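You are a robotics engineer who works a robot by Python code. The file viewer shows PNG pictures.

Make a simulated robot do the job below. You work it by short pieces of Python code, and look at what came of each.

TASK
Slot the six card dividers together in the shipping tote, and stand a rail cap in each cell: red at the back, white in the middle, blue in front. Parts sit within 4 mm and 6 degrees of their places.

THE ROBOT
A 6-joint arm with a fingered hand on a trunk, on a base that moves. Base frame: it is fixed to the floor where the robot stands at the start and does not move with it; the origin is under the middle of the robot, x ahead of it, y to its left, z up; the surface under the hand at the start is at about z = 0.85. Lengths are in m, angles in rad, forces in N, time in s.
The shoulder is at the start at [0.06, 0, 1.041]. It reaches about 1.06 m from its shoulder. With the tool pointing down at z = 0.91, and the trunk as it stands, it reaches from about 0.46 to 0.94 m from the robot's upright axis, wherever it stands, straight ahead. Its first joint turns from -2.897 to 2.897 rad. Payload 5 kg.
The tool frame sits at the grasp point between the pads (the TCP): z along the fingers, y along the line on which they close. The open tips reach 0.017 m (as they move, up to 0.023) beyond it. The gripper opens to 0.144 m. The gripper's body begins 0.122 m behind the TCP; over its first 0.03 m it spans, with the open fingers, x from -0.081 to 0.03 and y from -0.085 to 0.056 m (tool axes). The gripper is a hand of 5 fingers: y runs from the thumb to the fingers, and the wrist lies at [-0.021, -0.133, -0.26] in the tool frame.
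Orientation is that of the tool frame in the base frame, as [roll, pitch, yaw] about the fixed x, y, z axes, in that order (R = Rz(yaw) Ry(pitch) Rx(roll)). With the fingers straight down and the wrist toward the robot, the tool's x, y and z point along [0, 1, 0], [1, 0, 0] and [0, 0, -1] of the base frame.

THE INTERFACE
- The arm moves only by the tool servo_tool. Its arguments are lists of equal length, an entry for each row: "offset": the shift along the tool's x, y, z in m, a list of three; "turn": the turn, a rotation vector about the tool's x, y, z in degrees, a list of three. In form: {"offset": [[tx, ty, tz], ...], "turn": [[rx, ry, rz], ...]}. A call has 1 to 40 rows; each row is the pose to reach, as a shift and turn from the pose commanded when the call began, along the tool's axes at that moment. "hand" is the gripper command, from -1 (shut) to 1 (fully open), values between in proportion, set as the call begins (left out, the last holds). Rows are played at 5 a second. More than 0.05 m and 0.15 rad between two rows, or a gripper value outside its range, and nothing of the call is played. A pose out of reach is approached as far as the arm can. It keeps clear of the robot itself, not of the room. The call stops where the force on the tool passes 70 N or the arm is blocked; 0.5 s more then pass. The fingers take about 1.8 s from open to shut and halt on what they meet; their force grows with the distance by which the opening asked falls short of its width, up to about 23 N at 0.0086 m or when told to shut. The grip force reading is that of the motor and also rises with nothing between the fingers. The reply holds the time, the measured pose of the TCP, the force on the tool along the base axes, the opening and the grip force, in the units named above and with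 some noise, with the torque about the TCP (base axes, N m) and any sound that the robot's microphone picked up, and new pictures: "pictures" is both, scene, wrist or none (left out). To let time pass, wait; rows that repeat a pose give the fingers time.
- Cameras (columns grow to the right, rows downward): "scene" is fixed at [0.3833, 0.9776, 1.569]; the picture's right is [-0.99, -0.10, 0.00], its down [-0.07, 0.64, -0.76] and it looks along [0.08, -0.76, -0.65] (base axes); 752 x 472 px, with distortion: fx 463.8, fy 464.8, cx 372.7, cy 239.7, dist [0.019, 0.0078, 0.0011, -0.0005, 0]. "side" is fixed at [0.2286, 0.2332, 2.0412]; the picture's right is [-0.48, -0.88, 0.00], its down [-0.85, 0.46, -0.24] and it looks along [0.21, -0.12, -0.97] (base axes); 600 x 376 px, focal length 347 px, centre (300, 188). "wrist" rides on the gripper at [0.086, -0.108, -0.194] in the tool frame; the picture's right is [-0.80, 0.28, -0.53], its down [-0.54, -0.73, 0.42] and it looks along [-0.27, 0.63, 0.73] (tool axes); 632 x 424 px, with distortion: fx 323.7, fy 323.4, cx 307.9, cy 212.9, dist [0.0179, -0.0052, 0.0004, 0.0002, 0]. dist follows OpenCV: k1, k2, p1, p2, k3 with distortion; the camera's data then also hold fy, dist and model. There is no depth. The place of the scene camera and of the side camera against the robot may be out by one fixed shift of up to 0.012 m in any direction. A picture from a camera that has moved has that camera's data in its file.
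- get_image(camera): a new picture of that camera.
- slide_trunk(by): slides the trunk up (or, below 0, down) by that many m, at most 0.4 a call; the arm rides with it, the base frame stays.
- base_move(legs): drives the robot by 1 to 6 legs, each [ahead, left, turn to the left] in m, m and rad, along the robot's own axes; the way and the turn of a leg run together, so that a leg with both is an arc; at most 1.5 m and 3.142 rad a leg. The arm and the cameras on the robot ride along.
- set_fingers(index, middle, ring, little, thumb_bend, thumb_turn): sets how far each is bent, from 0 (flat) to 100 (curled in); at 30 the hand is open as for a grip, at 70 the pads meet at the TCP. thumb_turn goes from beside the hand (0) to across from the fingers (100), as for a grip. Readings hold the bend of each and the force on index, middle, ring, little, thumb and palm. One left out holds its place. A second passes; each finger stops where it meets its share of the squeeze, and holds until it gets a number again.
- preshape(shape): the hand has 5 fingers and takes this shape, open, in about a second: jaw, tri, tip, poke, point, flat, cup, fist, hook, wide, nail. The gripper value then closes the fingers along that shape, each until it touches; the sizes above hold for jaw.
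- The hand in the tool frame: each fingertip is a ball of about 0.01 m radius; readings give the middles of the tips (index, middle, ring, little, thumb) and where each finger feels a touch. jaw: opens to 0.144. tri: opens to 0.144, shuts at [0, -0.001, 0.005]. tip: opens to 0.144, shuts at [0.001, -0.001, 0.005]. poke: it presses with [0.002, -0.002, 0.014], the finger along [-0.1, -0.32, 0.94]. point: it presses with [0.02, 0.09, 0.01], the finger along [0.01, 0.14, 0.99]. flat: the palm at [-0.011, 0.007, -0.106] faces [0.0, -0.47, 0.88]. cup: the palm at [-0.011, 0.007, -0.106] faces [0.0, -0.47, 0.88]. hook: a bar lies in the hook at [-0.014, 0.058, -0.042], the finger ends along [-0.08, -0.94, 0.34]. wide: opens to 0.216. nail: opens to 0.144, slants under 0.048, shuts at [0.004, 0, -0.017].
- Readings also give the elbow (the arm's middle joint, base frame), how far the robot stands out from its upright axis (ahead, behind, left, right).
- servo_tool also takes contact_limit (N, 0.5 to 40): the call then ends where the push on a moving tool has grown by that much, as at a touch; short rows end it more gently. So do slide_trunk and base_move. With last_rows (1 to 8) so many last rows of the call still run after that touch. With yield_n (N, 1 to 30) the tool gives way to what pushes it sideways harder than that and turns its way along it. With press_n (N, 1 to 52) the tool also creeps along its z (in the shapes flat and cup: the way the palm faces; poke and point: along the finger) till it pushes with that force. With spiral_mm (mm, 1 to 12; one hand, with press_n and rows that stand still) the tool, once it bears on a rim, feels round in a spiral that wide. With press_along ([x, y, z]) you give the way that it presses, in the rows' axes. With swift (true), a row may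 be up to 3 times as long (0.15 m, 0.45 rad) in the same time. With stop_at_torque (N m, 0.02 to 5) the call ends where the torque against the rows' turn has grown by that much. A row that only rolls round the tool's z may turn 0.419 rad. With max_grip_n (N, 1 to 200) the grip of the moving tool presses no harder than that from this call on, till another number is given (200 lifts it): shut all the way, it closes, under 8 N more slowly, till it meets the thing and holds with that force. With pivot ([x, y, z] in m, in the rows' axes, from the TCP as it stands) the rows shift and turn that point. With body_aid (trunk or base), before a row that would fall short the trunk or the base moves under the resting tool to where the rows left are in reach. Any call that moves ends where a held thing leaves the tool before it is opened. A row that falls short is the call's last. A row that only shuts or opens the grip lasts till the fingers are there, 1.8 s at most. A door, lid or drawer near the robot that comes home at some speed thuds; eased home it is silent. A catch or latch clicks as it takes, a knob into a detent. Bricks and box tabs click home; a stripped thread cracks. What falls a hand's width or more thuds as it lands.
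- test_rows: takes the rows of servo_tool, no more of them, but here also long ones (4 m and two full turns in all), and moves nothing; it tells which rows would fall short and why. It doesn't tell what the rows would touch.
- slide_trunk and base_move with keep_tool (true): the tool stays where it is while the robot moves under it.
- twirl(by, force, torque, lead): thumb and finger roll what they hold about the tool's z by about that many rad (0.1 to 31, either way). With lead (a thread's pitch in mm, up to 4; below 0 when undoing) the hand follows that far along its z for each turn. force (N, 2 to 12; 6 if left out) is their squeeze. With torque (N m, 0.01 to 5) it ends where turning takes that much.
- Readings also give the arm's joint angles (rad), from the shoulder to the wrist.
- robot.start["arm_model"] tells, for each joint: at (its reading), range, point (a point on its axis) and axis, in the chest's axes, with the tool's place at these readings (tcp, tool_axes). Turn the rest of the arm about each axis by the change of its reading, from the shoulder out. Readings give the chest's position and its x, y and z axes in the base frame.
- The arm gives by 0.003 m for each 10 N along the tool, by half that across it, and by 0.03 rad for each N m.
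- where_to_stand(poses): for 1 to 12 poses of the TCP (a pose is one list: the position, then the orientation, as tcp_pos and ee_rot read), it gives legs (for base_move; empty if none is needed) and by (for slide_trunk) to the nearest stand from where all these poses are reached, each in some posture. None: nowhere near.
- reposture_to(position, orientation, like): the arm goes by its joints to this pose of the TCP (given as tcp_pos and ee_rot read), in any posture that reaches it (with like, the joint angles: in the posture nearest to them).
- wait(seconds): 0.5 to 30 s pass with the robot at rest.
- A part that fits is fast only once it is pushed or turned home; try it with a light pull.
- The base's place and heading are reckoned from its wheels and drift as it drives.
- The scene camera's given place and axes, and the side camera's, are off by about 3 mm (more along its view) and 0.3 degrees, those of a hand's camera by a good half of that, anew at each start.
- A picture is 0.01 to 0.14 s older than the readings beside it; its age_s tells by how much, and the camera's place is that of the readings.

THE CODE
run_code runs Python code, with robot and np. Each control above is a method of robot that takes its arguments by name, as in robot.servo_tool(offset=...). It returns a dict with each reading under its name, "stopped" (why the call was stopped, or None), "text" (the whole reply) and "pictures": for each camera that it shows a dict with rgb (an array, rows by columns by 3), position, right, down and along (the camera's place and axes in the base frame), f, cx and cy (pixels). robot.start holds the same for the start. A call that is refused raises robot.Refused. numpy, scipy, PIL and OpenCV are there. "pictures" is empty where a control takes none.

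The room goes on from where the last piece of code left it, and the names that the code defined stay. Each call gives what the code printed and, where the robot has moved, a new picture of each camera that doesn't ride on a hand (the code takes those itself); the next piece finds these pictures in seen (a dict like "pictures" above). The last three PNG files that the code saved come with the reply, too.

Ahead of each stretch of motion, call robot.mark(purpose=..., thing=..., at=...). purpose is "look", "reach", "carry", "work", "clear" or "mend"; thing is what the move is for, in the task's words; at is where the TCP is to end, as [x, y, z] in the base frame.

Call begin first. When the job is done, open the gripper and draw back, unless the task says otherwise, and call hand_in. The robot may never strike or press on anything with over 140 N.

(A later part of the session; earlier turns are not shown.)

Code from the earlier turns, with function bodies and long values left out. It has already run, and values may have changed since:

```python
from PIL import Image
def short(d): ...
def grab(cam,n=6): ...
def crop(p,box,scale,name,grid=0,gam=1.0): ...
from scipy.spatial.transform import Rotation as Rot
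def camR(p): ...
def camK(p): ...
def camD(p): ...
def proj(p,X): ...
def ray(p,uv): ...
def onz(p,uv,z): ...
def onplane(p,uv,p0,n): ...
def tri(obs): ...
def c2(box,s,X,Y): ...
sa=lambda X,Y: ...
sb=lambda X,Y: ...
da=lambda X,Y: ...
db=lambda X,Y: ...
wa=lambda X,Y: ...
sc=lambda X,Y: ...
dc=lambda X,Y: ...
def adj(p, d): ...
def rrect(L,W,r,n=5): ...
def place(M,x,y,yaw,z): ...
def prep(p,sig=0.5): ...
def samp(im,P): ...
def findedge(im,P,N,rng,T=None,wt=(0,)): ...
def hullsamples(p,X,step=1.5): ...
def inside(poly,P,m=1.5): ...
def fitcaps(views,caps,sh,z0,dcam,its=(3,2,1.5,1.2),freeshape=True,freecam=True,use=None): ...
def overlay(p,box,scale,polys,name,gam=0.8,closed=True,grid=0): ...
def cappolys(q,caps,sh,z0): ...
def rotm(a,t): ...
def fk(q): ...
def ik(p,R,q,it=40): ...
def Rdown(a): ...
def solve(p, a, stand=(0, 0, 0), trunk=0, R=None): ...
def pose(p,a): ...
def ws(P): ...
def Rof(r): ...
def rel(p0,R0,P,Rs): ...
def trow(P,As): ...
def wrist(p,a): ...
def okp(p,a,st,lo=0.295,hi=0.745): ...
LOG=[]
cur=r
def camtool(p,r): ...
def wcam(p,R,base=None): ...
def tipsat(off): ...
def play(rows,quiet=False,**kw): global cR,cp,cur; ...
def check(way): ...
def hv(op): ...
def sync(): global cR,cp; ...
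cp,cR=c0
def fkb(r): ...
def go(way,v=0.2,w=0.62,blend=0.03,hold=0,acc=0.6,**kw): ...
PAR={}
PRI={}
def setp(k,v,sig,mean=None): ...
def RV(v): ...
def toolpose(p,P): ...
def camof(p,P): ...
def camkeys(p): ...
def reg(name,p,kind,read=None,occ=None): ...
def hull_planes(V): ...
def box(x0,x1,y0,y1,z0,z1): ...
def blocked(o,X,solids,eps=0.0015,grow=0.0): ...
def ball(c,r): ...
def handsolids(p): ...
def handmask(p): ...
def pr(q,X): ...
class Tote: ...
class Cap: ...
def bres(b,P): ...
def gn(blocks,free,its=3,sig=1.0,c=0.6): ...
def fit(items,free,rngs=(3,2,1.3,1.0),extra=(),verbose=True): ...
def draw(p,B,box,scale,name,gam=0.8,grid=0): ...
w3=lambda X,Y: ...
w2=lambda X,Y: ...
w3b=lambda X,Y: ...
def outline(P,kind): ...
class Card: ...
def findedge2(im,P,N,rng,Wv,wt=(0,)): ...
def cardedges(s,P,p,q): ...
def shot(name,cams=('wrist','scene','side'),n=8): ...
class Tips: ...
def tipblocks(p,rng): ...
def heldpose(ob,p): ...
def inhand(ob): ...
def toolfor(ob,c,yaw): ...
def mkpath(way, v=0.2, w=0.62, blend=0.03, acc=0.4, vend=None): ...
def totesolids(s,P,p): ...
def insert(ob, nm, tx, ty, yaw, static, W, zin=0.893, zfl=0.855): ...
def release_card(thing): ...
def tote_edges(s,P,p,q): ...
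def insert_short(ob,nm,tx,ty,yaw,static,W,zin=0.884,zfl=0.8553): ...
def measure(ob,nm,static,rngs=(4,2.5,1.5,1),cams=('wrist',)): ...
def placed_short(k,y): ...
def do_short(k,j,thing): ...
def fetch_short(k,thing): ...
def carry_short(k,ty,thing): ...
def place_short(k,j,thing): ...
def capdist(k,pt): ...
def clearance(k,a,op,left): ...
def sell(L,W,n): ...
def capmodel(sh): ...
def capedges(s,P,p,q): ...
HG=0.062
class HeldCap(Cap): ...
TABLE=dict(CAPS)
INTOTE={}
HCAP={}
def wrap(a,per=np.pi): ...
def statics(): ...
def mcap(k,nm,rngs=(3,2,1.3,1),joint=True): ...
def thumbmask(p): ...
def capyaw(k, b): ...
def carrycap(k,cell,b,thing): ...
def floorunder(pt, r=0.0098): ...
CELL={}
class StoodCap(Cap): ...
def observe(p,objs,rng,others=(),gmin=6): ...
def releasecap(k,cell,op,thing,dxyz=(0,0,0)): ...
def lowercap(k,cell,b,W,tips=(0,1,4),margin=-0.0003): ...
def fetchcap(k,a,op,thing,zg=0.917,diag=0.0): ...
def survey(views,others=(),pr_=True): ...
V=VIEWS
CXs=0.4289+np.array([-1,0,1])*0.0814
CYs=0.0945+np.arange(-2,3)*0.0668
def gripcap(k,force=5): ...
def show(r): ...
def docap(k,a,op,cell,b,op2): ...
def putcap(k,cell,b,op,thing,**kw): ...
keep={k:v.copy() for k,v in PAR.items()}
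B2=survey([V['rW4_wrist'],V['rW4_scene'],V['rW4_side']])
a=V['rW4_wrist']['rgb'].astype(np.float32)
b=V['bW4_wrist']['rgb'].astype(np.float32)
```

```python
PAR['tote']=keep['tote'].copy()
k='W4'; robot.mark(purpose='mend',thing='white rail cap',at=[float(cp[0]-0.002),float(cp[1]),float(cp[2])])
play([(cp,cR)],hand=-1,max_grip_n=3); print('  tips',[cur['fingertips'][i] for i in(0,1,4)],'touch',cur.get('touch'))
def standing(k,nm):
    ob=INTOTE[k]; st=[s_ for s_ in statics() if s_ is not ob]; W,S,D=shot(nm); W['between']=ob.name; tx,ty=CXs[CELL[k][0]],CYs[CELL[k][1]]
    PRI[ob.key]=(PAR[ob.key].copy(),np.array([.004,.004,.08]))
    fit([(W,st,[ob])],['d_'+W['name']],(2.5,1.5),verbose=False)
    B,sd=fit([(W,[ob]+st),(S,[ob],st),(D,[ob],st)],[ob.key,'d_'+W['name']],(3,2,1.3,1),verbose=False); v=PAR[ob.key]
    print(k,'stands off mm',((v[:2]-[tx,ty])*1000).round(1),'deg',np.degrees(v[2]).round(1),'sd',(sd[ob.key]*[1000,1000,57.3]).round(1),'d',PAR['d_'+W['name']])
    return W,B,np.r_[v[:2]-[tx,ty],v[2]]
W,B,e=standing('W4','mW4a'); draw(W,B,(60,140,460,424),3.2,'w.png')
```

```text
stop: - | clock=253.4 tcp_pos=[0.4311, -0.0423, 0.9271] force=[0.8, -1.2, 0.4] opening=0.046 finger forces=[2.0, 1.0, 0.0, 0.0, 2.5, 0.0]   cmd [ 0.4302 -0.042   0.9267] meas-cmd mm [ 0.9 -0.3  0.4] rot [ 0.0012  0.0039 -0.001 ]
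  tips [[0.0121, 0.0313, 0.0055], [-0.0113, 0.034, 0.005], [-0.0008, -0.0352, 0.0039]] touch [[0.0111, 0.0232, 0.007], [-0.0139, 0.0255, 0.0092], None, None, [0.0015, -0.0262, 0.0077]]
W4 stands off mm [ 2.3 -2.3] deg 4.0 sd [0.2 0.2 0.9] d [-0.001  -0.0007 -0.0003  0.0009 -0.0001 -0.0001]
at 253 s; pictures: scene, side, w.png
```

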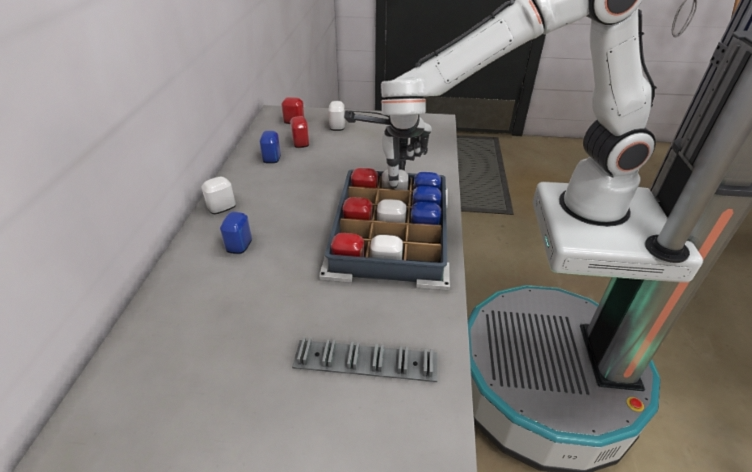

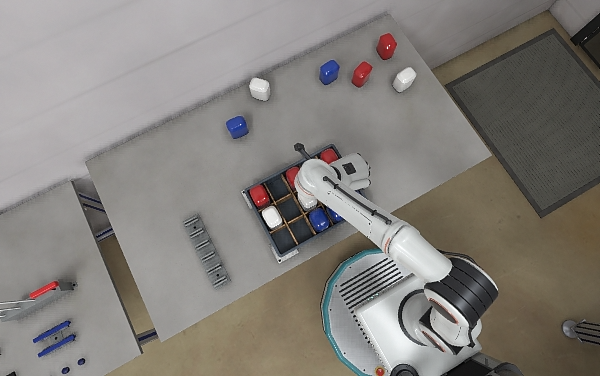

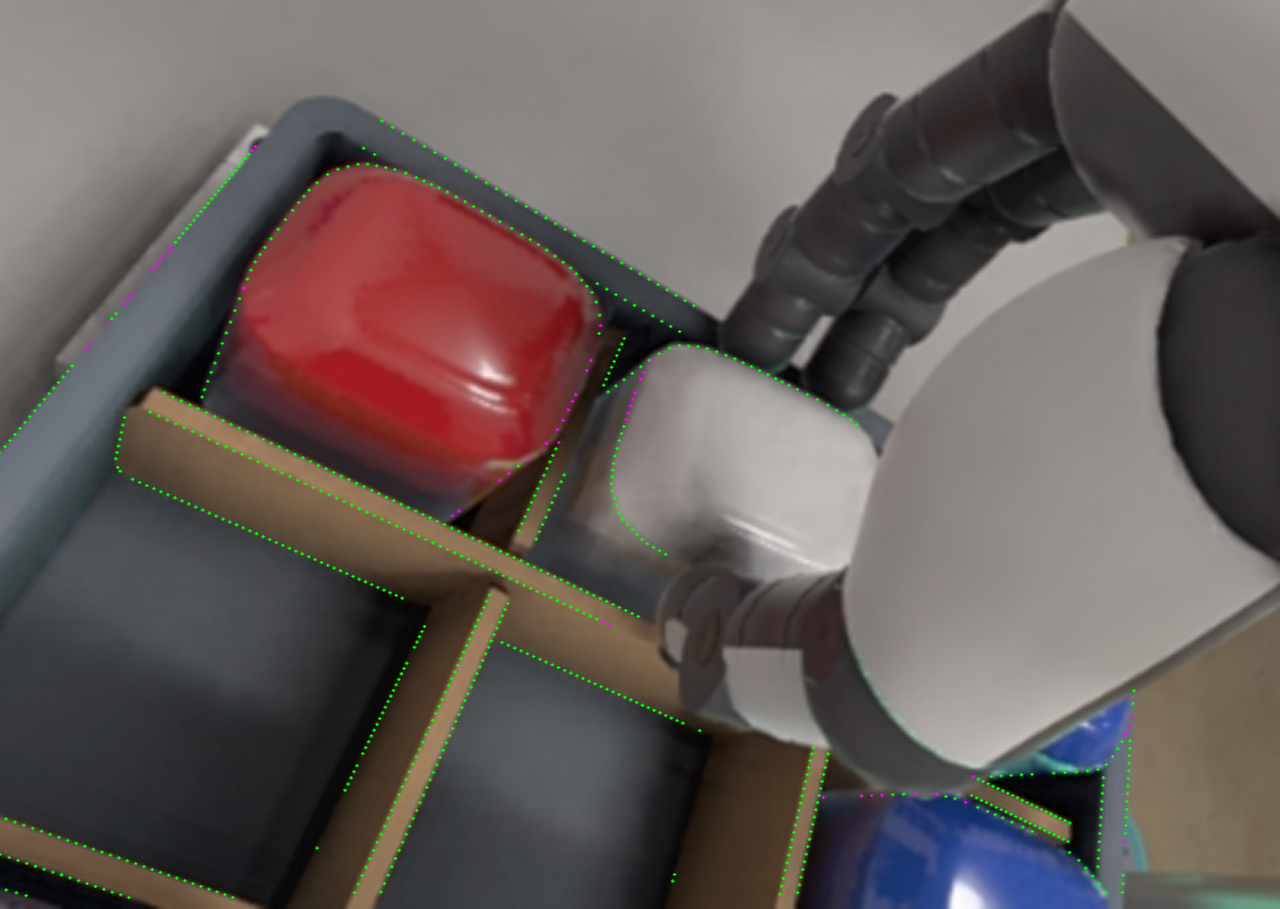

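```python
c=np.r_[PAR['pW4'][:2],cp[2]]; Rz=Rot.from_euler('z',-np.radians(3.5)).as_matrix(); p1=c+Rz@(cp-c)+[-0.0022,0.001,0]
go([((cp+p1)/2+[0,0,0.002],Rot.from_euler('z',-np.radians(1.5)).as_matrix()@cR,0.01),(p1+[0,0,0.0008],Rz@cR,0.01)],w=0.1,acc=0.2,blend=0.002,hold=1)
W,B,e=standing('W4','mW4b')
robot.mark(purpose='clear',thing='white rail cap',at=[float(cp[0]),float(cp[1]),0.98])
play([(cp,cR)],hand=hv(0.068),max_grip_n=200)
W,B,e=standing('W4','mW4c'); draw(W,B,(60,140,460,424),3.2,'w.png')
```

```text
stop: - | clock=255.0 tcp_pos=[0.4277, -0.042, 0.9277] force=[0.5, 0.2, 0.8] opening=0.046 finger forces=[1.8, 0.9, 0.0, 0.0, 2.6, 0.0]   cmd [ 0.428  -0.041   0.9275] meas-cmd mm [-0.3 -1.   0.2] rot [-0.003   0.0002 -0.004 ]
W4 stands off mm [-0.1 -1.8] deg 0.5 sd [0.2 0.2 0.9] d [-0.0004 -0.0004 -0.001   0.0011  0.0008  0.0004]
stop: - | clock=256.7 tcp_pos=[0.4278, -0.042, 0.9275] force=[-0.3, 0.1, 0.4] opening=0.0679 finger forces=[0.0, 0.0, 0.0, 0.1, 0.1, 0.0]   cmd [ 0.428  -0.041   0.9275] meas-cmd mm [-0.2 -1.  -0. ] rot [-0.003   0.0002 -0.001 ]
W4 stands off mm [-0.1 -1.8] deg 0.0 sd [0.2 0.2 0.8] d [-0.0005 -0.0005 -0.0011  0.0014  0.0005 -0.0014]
at 257 s; pictures: scene, side, w.png
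```

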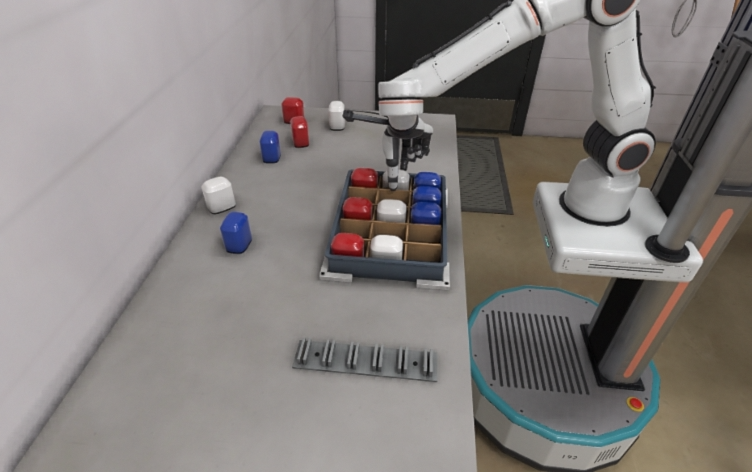

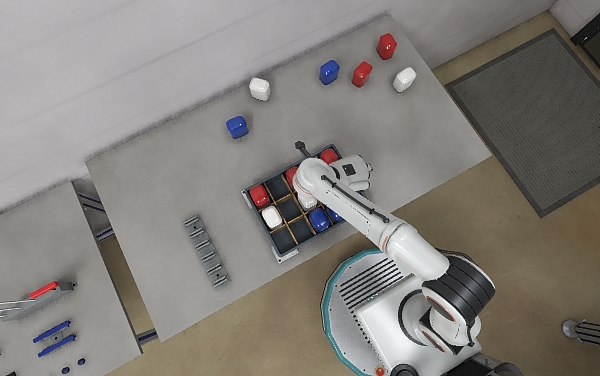

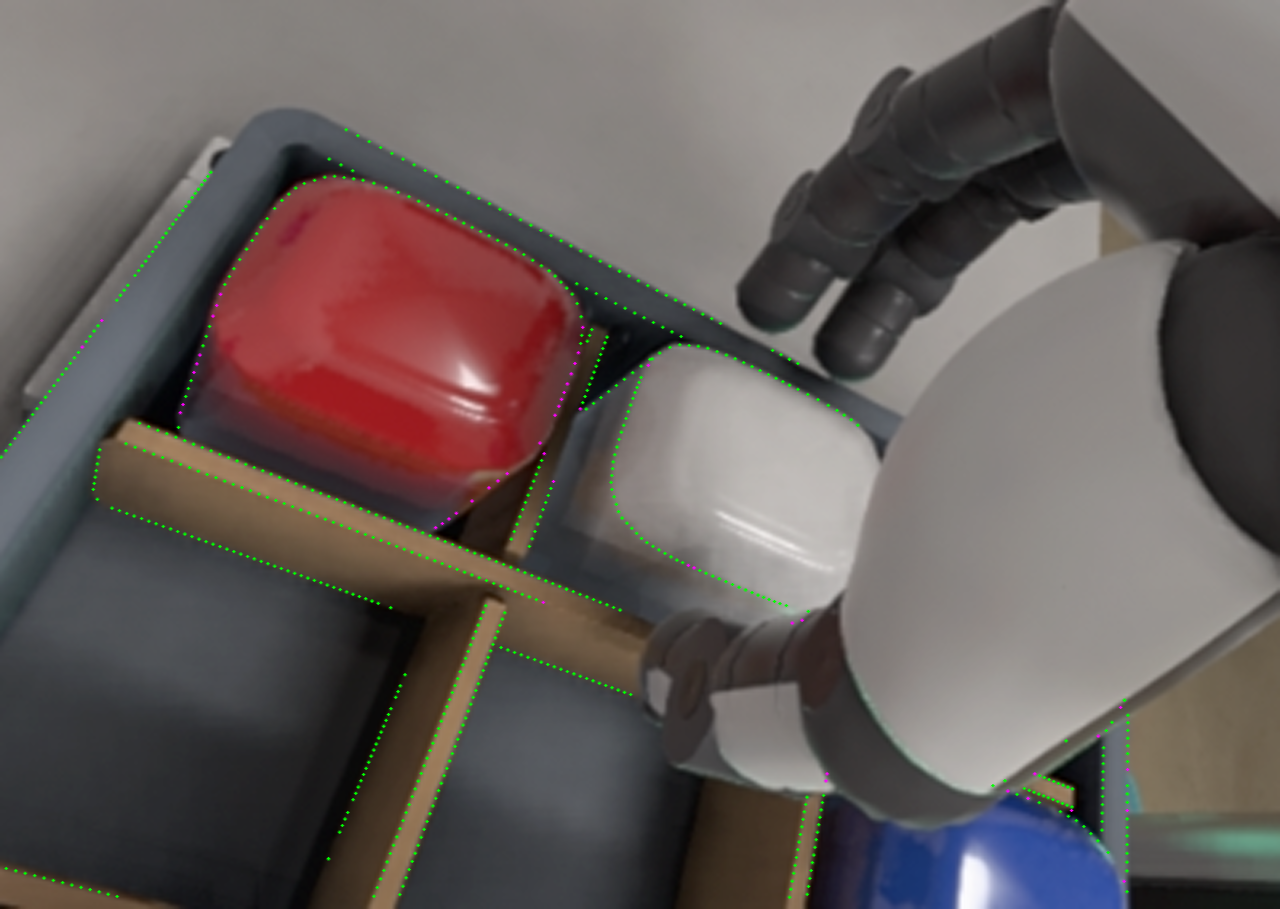

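```python
C0_=np.array([0.01,-0.13,0]); setp('odo',np.zeros(3),[.006,.006,.008])
def toW(p,R,o=None):
    o=PAR['odo'] if o is None else o; Rz=Rot.from_euler('z',o[2]).as_matrix(); return C0_+Rz@(np.array(p)-C0_)+[o[0],o[1],0],Rz@R
def fromW(p,R,o):
    Rz=Rot.from_euler('z',o[2]).as_matrix(); return C0_+Rz.T@(np.array(p)-C0_-[o[0],o[1],0]),Rz.T@R
def adopt(r):
    if 'raw' not in r: r['raw']=(np.array(r['tcp_pos']),Rof(r))
    p,R=toW(*r['raw']); r['tcp_pos']=p.round(4).tolist(); r['ee_rot']=Rot.from_matrix(R).as_euler('xyz').round(4).tolist(); return r
_sync=sync if '_sync' not in globals() else _sync
def sync():
    global cp,cR
    _sync(); cp,cR=toW(cp,cR); return cp,Rot.from_matrix(cR).as_euler('xyz')
def play(rows,quiet=False,**kw):
    global cp,cR,cur
    for i in range(0,len(rows),40):
        ch=rows[i:i+40]; o,t=rel(cp,cR,[a for a,b in ch],[b for a,b in ch])
        r=adopt(robot.servo_tool(offset=o,turn=t,**kw)); cur=r; LOG.append(r)
        if r['stopped']: sync(); break
        cp,cR=ch[-1]
    if not quiet or r['stopped']: show(r); print('   cmd',cp,'meas-cmd mm',((np.array(r['tcp_pos'])-cp)*1000).round(1),'rot',Rot.from_matrix(Rof(r)@cR.T).as_rotvec().round(4))
    return r
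def show(r):
    print('stop:',(r['stopped'] or '-')[:70],'|',' '.join(f"{k}={r[k]}" for k in ('clock','tcp_pos','force','opening','finger forces') if k in r),end='')
    ex={k:v for k,v in r.items() if k not in robot.start and k not in('touch','mean force','raw') and not k.startswith(('joints allow','stopped in'))}
    if ex: print('    EXTRA',ex)
def toolpose(p,P):
    d=P['d_'+p['name']]; raw=p['read'].get('raw'); t,R=toW(*raw,P['odo']) if raw is not None else (p['tp'],p['tR']); return t+d[:3],RV(d[3:])@R
def camkeys(p): return ['cal','odo','d_'+p['name']] if p['kind']=='wrist' else [p['kind']]
def refit_odo(items,rngs=(2,1.3,1)):
    global cp,cR
    o0=PAR['odo'].copy(); B,sd=fit(items,['odo']+['d_'+it[0]['name'] for it in items],rngs); cp,cR=toW(*fromW(cp,cR,o0)); adopt(cur)
    print('odo',PAR['odo'],'sd',sd['odo'],[ (PAR['d_'+it[0]['name']][:3]*1000).round(1) for it in items]); return B
go([(cp+[0,0,0.02],cR,0.08),(cp+[0.002,0,0.062],cR,0.13)],acc=0.3,quiet=True)
robot.mark(purpose='reach',thing='red rail cap',at=[float(PAR['R2'][0]),float(PAR['R2'][1]),0.917])
r=robot.base_move(legs=[[0.153,-0.080,0.0]]); print(r['text']); cur=adopt(r); LOG.append(r); print(sync())
W,S,D=shot('vB'); B=refit_odo([(W,statics())],(6,4,2.5,1.5,1)); draw(W,B,(0,0,632,424),2,'w.png')
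```

```text
clock: 259.9
tcp_pos: [0.5815, -0.1201, 0.9897]
ee_rot: [-3.139, -0.001, -0.097]
force: [-1.1, 0.2, 0.1]
wrist_torque: [0.02, 0.01, 0.02]
opening: 0.0679
gripper_force: 0.0
shape: tri
bend: [51.0, 51.0, 95.0, 96.0, 51.0, 100.0]
finger forces: [0.0, 0.0, 0.0, 0.0, 0.1, 0.1]
fingertips: [[0.0117, 0.0429, 0.006], [-0.0124, 0.0444, 0.0053], [-0.035, -0.0096, -0.0793], [-0.0506, -0.0125, -0.088], [0.0009, -0.0445, 0.0041]]
joint angles: [-0.276, 0.264, 0.0, 1.7, -1.141, 1.765, 1.555]
elbow: [0.1932, -0.0933, 1.3727]
trunk travel left (down, up): [-0.45, 0.14]
robot x, y, heading: [0.0103, -0.1355, 0.002]
stands out: [0.691, 0.319, 0.319, 0.319]
chest position: [0.0088, -0.131, 1.0404]
chest axes: [[1.0, 0.0024, -0.0011], [-0.0024, 1.0, -0.0007], [0.0011, 0.0007, 1.0]]
(array([ 0.5818, -0.1212,  0.9898]), array([-3.1374, -0.0032, -0.098 ]))
   vB_wrist 359 median px 0.28
odo [ 0.0003  0.0005 -0.0036] sd [0.001  0.0015 0.002 ] [array([0. , 0. , 0.3])]
at 260 s; pictures: scene, side, w.png
```

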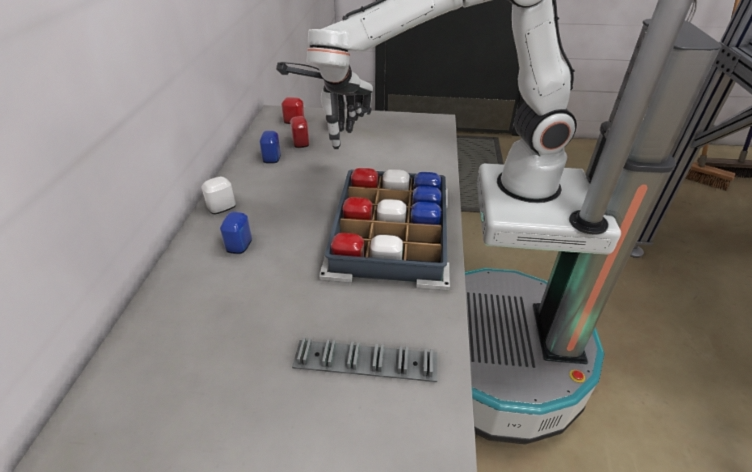

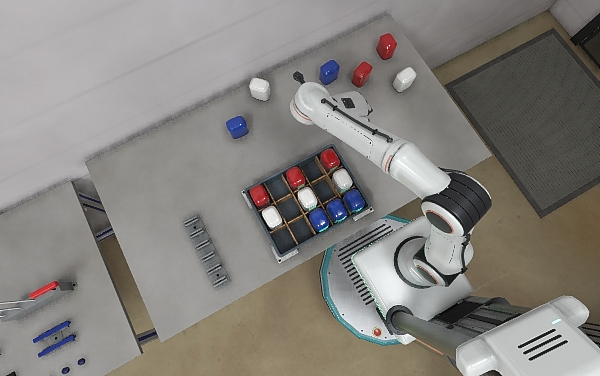

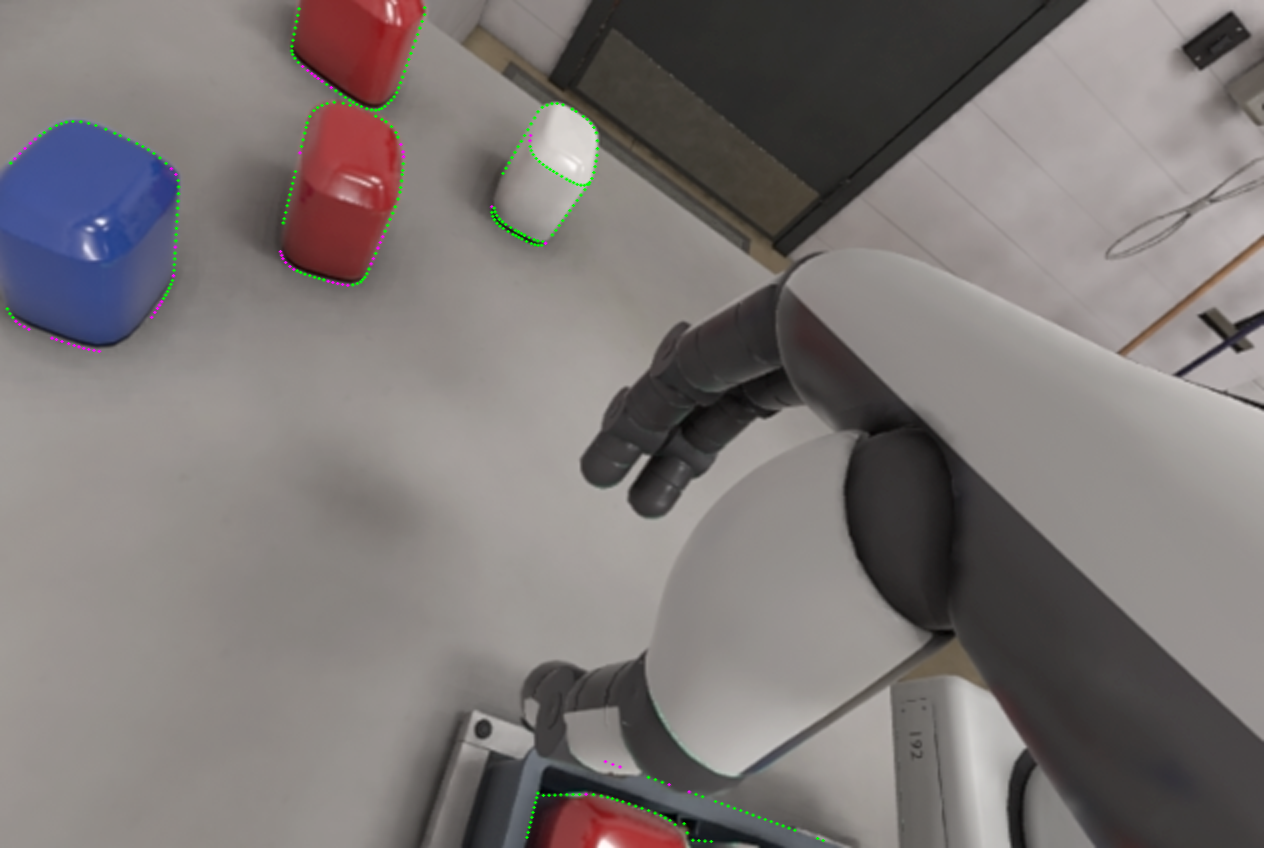

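```python
def gripcap(k,force=5):
    play([(cp,cR)],hand=-1,max_grip_n=force); print('  tips',[cur['fingertips'][i] for i in(0,1,4)],'touch',cur.get('touch'))
    x,y,yw=PAR[k]; t=np.array(cur['tcp_pos'])*0.5+cp*0.5; c=cR.T@(np.array([x,y,PAR['z0'][0]+HG])-t); a=np.arctan2(cR[1,0],cR[0,0])
    e=Rot.from_matrix(np.diag([1,-1,-1.])@cR.T@Rot.from_euler('z',a+wrap(yw-a)).as_matrix()).as_euler('xyz')
    setp('h'+k,np.r_[c,e[::-1]],[.002,.002,.0015,.05,.009,.009]); HCAP[k]=HeldCap('h'+k); TABLE.pop(k,None)
    return mcap(k,'g'+k)
def fetchcap(k,a,op,thing,zg=0.917,diag=0.0,tilt=0.0,grip=True):
    x,y,yw=PAR[k]; ang=np.radians(a); ang=ang+wrap(yw+np.radians(diag)-ang,np.pi if diag else np.pi/2); Rg=Rdown(ang)@RV([-tilt,0,0]); p0_=cp.copy(); d=np.array([x,y])-p0_[:2]; L=np.linalg.norm(d); d/=L
    x,y=np.array([x,y])+0.0015*Rg[:2,1]
    way=[(p0_+[0,0,0.02],cR,0.08),(np.r_[p0_[:2]+0.004*d,0.98],cR,0.13)] if cp[2]<0.96 else []
    way+=[((x-0.006*d[0],y-0.006*d[1],0.98),Rg,0.2),((x,y,0.94),Rg,0.1),((x,y,zg),Rg,0.045)]
    s=check(way)
    if not s.startswith('every'): print(s); return None
    robot.mark(purpose='reach',thing=thing,at=[float(x),float(y),zg])
    go(way,blend=0.035,w=0.7,acc=0.4,hand=hv(op))
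    if cur['stopped'] or max(cur['finger forces'])>1 or np.abs(np.array(cur['tcp_pos'])-cp).max()>0.004: return None
    if not grip: return True
    o=gripcap(k); PRI['h'+k][0][2]=toolpose(o[0],PAR)[0][2]-PAR['z0'][0]-HG; PRI['h'+k][1][2]=0.0005
    return o if cur['finger forces'][4]>1.5 else None
def docap(k,a,op,cell,b,op2,tilt=0.0,margin=0.0016):
    thing={'R':'red','W':'white','B':'blue'}[k[0]]+' rail cap'; print('==',k)
    return bool(fetchcap(k,a,op,thing,tilt=tilt)) and putcap(k,cell,b,op2,thing,margin=margin)
_carry=carrycap if '_carry' not in globals() else _carry
def carrycap(k,cell,b,thing):
    o=_carry(k,cell,b,thing)
    if o is not None:
        ODOV.append((o[0],statics(),[HCAP[k]])); refit_odo(ODOV[-4:],(1.5,1))
    return o
ODOV=[(W,statics(),[])]
B,sd=fit([(W,statics()),(S,list(TABLE.values()),statics()),(D,list(TABLE.values()),statics())],['R2','R3','B2','W3'],(1.5,1)); print({k:PAR[k].round(4) for k in TABLE})
print(docap('R2',-72,0.084,(2,1),0,0.084,tilt=0.04))
```

```text
vB_wrist 360 median px 0.24
   vB_scene 289 median px 0.18
   vB_side 240 median px 0.16
{'W1': array([0.8728, 0.0437, 0.7735]), 'B1': array([0.7792, 0.1832, 1.5327]), 'B2': array([ 0.8105, -0.2128, -1.4302]), 'R2': array([ 0.746 , -0.315 , -1.2543]), 'R3': array([ 0.8011, -0.4582, -0.0437]), 'W3': array([ 0.6502, -0.4409, -1.4468])}
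== R2
stop: - | clock=262.8 tcp_pos=[0.7461, -0.3163, 0.9186] force=[-0.2, -0.1, 0.3] opening=0.0828 finger forces=[0.0, 0.1, 0.0, 0.0, 0.1, 0.2]   cmd [ 0.7465 -0.3164  0.917 ] meas-cmd mm [-0.4  0.1  1.6] rot [-0.0002  0.002  -0.0021]
stop: - | clock=264.1 tcp_pos=[0.7462, -0.3162, 0.9189] force=[-0.5, -0.1, -0.7] opening=0.0628 finger forces=[1.8, 1.7, 0.1, 0.0, 3.8, 0.0]   cmd [ 0.7465 -0.3164  0.917 ] meas-cmd mm [-0.3  0.2  1.9] rot [-0.0002  0.002  -0.0041]
  tips [[0.0118, 0.0409, 0.006], [-0.012, 0.0419, 0.0061], [0.0003, -0.0428, 0.0032]] touch [[0.0107, 0.033, 0.0066], [-0.0116, 0.0329, 0.0059], None, None, [0.0, -0.034, 0.0047]]
gR2 held [ 0.0006 -0.0015  0.0047 -1.5682  0.0371  0.    ] | pose [ 0.745  -0.3119  0.9129] [-71.7  -0.2  -0.1] | n 62 med 0.31 [(36, 0.37)] sd [0.5 0.6 0.8] [1.3 0.5 0.5] d [-1.3  2.9 -1.2]
stop: - | clock=268.7 tcp_pos=[0.5095, 0.0269, 1.0057] force=[0.2, -0.3, -1.3] opening=0.0631 finger forces=[2.6, 2.1, 0.0, 0.0, 4.7, 0.1]   cmd [0.5117 0.0271 1.0038] meas-cmd mm [-2.2 -0.2  1.9] rot [0.003  0.0075 0.0012]
oR2 held [ 0.0004 -0.0011  0.0051 -1.5423  0.0358  0.002 ] | pose [0.5095 0.0276 1.0008] [1.7 0.4 0.3] | n 73 med 0.54 [(57, 0.45), (13, 0.25)] sd [0.4 0.4 0.4] [1.  0.5 0.4] d [1.  0.2 0.2]
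  error mm [-0.8 -0.1] tips [[0.0128, 0.0396, 0.0052], [-0.0123, 0.0401, 0.0054], [0.0, -0.0441, 0.0038]]
   vB_wrist 358 median px 0.24
   oR2_wrist 1483 median px 0.23
odo [ 0.0009  0.     -0.0025] sd [0.0007 0.001  0.0014] [array([-0.6, -0.2,  0.3]), array([0.6, 0.2, 0.1])]
stop: - | clock=270.7 tcp_pos=[0.5117, 0.0274, 0.9272] force=[0.2, 0.3, 0.2] opening=0.0629 finger forces=[2.8, 2.5, 0.0, 0.1, 5.2, 0.0]   cmd [0.5117 0.0273 0.9259] meas-cmd mm [0.  0.1 1.3] rot [ 0.0039 -0.0018 -0.0008]
bR2 held [ 0.0008 -0.0017  0.0046 -1.5606  0.0391  0.0008] | pose [0.5098 0.0284 0.9235] [-0.9  0.2  0.1] | n 31 med 0.21 [(22, 0.28), (5, 0.17)] sd [0.5 0.5 0.4] [1.2 0.5 0.5] d [-0.4  0.1  1. ]
  planned gap 3.2 error mm [-0.5  0.7  5.9]
stop: - | clock=272.4 tcp_pos=[0.5117, 0.0275, 0.9274] force=[-0.5, 0.2, -0.2] opening=0.0834 finger forces=[0.0, 0.0, 0.1, 0.1, 0.0, 0.0]   cmd [0.5117 0.0273 0.9259] meas-cmd mm [0.  0.2 1.5] rot [ 0.0039 -0.0018 -0.0008]
R2 stands off mm [0.6 0.1] deg 2.3 n 97 med 0.35 sd [0.3 0.2 0.9]
True
at 272 s; pictures: scene, side, w.png
```

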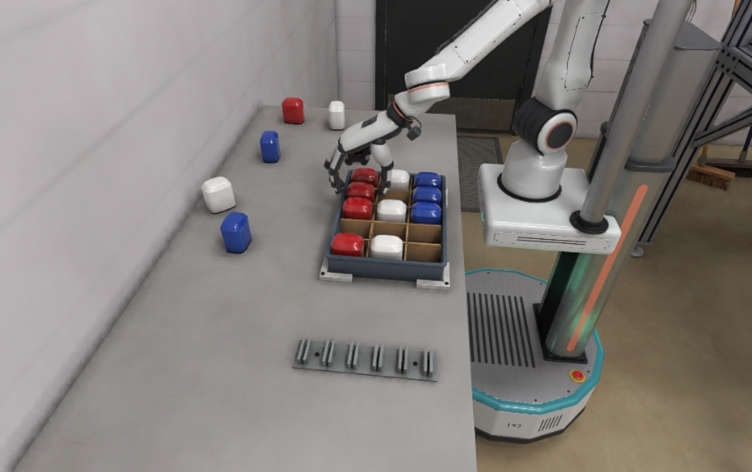

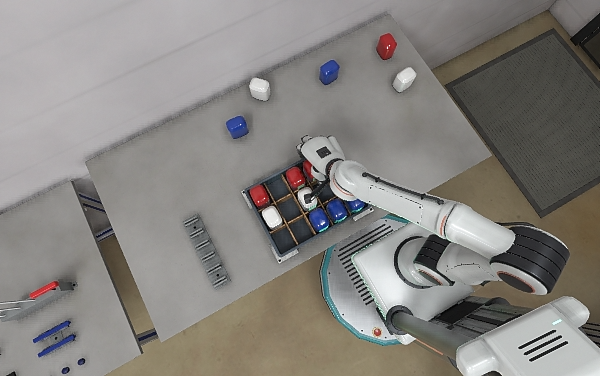

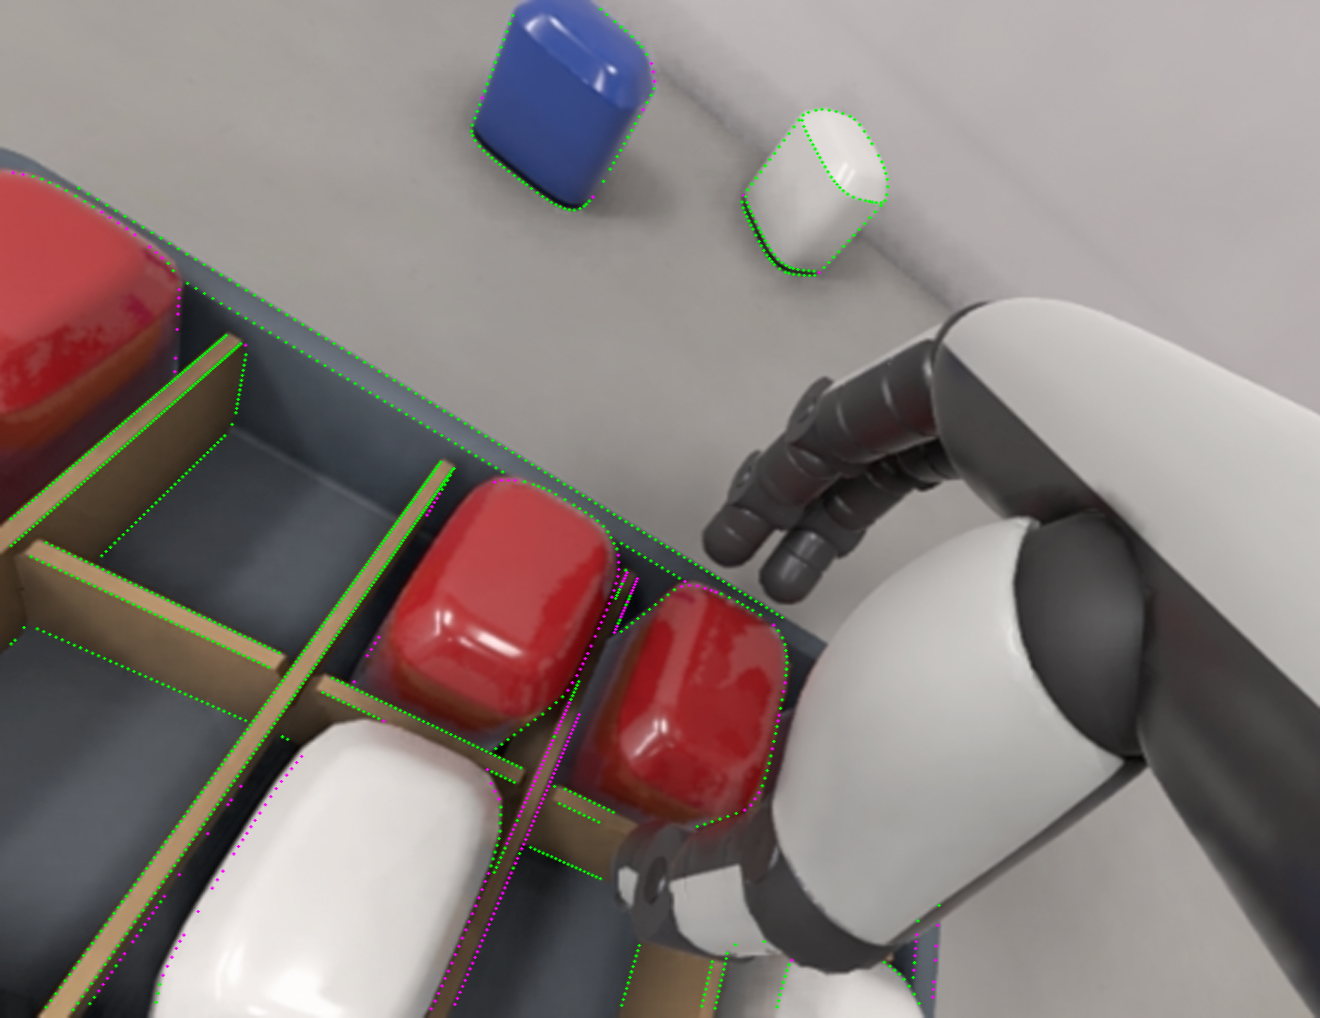

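```python
print(docap('R3',-3,0.084,(2,3),0,0.076,tilt=0.04) and docap('B1',-3,0.068,(0,4),-90,0.076,margin=0.0012))
```

```text
== R3
stop: - | clock=278.4 tcp_pos=[0.803, -0.4584, 0.9177] force=[-0.2, 0.0, 0.5] opening=0.0835 finger forces=[0.0, 0.0, 0.0, 0.1, 0.0, 0.0]   cmd [ 0.8026 -0.4583  0.917 ] meas-cmd mm [ 0.4 -0.1  0.7] rot [ 0.0012  0.0044 -0.0016]
stop: - | clock=279.7 tcp_pos=[0.803, -0.4584, 0.9173] force=[-0.1, -0.1, 0.1] opening=0.0629 finger forces=[1.6, 2.0, 0.0, 0.1, 3.9, 0.1]   cmd [ 0.8026 -0.4583  0.917 ] meas-cmd mm [ 0.4 -0.1  0.3] rot [ 0.0012  0.0044 -0.0016]
  tips [[0.0123, 0.041, 0.0062], [-0.012, 0.0413, 0.0056], [-0.0001, -0.0444, 0.0033]] touch [[0.0099, 0.0318, 0.0052], [-0.0107, 0.0325, 0.0052], None, None, [-0.0001, -0.034, 0.0046]]
gR3 held [-0.0023 -0.0018  0.0049  1.5655 -0.0373  0.0015] | pose [ 0.8013 -0.4606  0.9123] [-2.9 -0.1  0. ] | n 65 med 0.25 [(46, 0.22), (29, 0.36)] sd [0.5 0.6 0.8] [1.1 0.5 0.4] d [-0.  0. -0.]
stop: - | clock=286.0 tcp_pos=[0.5106, 0.1607, 1.0033] force=[-0.8, 0.0, 0.6] opening=0.0616 finger forces=[2.5, 2.5, 0.0, 0.1, 5.0, 0.1]   cmd [0.5119 0.1636 1.004 ] meas-cmd mm [-1.3 -2.9 -0.7] rot [ 0.0037  0.0028 -0.0025]
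oR3 held [-0.0023 -0.0017  0.0044  1.5522 -0.0383  0.004 ] | pose [0.5088 0.1593 0.9992] [-0.8 -0.3 -0. ] | n 55 med 0.61 [(48, 0.3)] sd [0.5 0.4 0.4] [1.3 0.5 0.4] d [-0.3  0.8  0.3]
  error mm [-1.5 -2. ] tips [[0.0129, 0.0393, 0.0065], [-0.0115, 0.04, 0.0041], [0.0002, -0.0439, 0.0052]]
   vB_wrist 355 median px 0.24
   oR2_wrist 1484 median px 0.23
   oR3_wrist 823 median px 0.14
odo [ 0.0008  0.     -0.0021] sd [0.0006 0.0008 0.0011] [array([-0.5, -0.5,  0.3]), array([ 0.7, -0.1,  0.1]), array([-0.1,  0.6,  0.3])]
stop: - | clock=287.9 tcp_pos=[0.512, 0.1625, 0.9263] force=[0.1, -0.3, -0.7] opening=0.0616 finger forces=[2.6, 2.5, 0.0, 0.1, 4.9, 0.0]   cmd [0.5122 0.1643 0.9269] meas-cmd mm [-0.2 -1.8 -0.6] rot [-0.0043 -0.0023  0.0015]
bR3 held [-0.0015 -0.0021  0.0042  1.5428 -0.0391 -0.0004] | pose [0.5096 0.1622 0.9231] [-0.4 -0.  -0.1] | n 29 med 0.26 [(24, 0.42)] sd [0.6 0.4 0.5] [1.6 0.5 0.5] d [-0.5  1.2  1. ]
  planned gap 4.9 error mm [-0.7  0.9  5.5]
stop: - | clock=289.4 tcp_pos=[0.5114, 0.164, 0.9267] force=[-1.1, 0.3, 0.0] opening=0.0759 finger forces=[0.1, 0.0, 0.0, 0.0, 0.0, 0.0]   cmd [0.5122 0.1643 0.9269] meas-cmd mm [-0.8 -0.3 -0.2] rot [-0.0022 -0.0052  0.0015]
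R3 stands off mm [0.1 1.4] deg -0.7 n 77 med 0.36 sd [0.3 0.2 1. ]
== B1
stop: - | clock=293.0 tcp_pos=[0.7812, 0.1833, 0.9172] force=[0.3, -0.1, 0.2] opening=0.0679 finger forces=[0.0, 0.1, 0.0, 0.0, 0.0, 0.0]   cmd [0.7807 0.1831 0.917 ] meas-cmd mm [0.5 0.2 0.2] rot [ 0.0019 -0.0017  0.0042]
stop: - | clock=294.7 tcp_pos=[0.7813, 0.1832, 0.9171] force=[0.5, 0.9, 0.1] opening=0.0463 finger forces=[2.9, 1.6, 0.0, 0.1, 4.6, 0.0]   cmd [0.7807 0.1831 0.917 ] meas-cmd mm [0.6 0.1 0.1] rot [ 0.0019 -0.0017  0.0032]
  tips [[0.0132, 0.0318, 0.005], [-0.0124, 0.033, 0.006], [0.0, -0.0351, 0.0045]] touch [[0.012, 0.0241, 0.0052], [-0.0112, 0.0237, 0.0049], None, None, [-0.0001, -0.0248, 0.0039]]
gB1 held [-0.0012 -0.0014  0.004  -0.0134  0.0004  0.001 ] | pose [0.7798 0.1824 0.9127] [87.2 -0.1 -0. ] | n 65 med 0.32 [(49, 0.4)] sd [0.4 0.6 0.8] [1.2 0.4 0.4] d [-0.   0.3 -0.5]
stop: - | clock=299.0 tcp_pos=[0.3475, 0.2279, 1.0025] force=[0.7, -0.4, -0.2] opening=0.0461 finger forces=[3.0, 1.4, 0.0, 0.0, 4.4, 0.0]   cmd [0.3487 0.2267 1.003 ] meas-cmd mm [-1.2  1.2 -0.5] rot [-0.0035 -0.0037  0.0045]
oB1 held [-0.0004 -0.0012  0.0036  0.0001  0.0032 -0.0014] | pose [0.3468 0.2286 0.9994] [ 1.  -0.  -0.4] | n 55 med 0.41 [(42, 0.42)] sd [0.3 0.4 0.5] [1.4 0.4 0.4] d [-0.3 -0.6  0.5]
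  error mm [-0.7  0.5] tips [[0.0132, 0.0318, 0.005], [-0.0124, 0.0321, 0.0048], [0.0005, -0.035, 0.0039]]
   vB_wrist 355 median px 0.24
   oR2_wrist 1484 median px 0.23
   oR3_wrist 823 median px 0.13
   oB1_wrist 1456 median px 0.17
odo [ 0.0008 -0.0001 -0.0021] sd [0.0005 0.0007 0.001 ] [array([-0.5, -0.3,  0.3]), array([0.8, 0. , 0.1]), array([-0.1,  0.7,  0.3]), array([-0.2, -0.4,  0.5])]
stop: - | clock=301.1 tcp_pos=[0.3489, 0.2265, 0.9254] force=[-0.5, -0.8, -0.4] opening=0.0461 finger forces=[2.9, 1.7, 0.0, 0.0, 5.0, 0.1]   cmd [0.3483 0.2267 0.9255] meas-cmd mm [ 0.6 -0.2 -0.1] rot [ 0.0032  0.0022 -0.002 ]
bB1 held [ 0.     -0.0014  0.0036 -0.0059  0.0008  0.0004] | pose [0.3482 0.2276 0.9222] [-0.4  0.   0.2] | n 30 med 0.24 [(21, 0.27)] sd [0.3 0.4 0.5] [1.4 0.5 0.5] d [-0.7 -0.3  0.4]
  planned gap 4.3 error mm [ 0.7 -0.5  4.7]
stop: - | clock=302.8 tcp_pos=[0.3488, 0.2265, 0.9254] force=[-0.1, 0.0, 0.1] opening=0.0757 finger forces=[0.0, 0.0, 0.0, 0.1, 0.0, 0.1]   cmd [0.3483 0.2267 0.9255] meas-cmd mm [ 0.5 -0.2 -0.1] rot [ 0.0022  0.0022 -0.    ]
B1 stands off mm [ 1.4 -1.2] deg 1.3 n 51 med 0.2 sd [0.3 0.3 1.3]
True
at 303 s; pictures: scene, side, w.png
```

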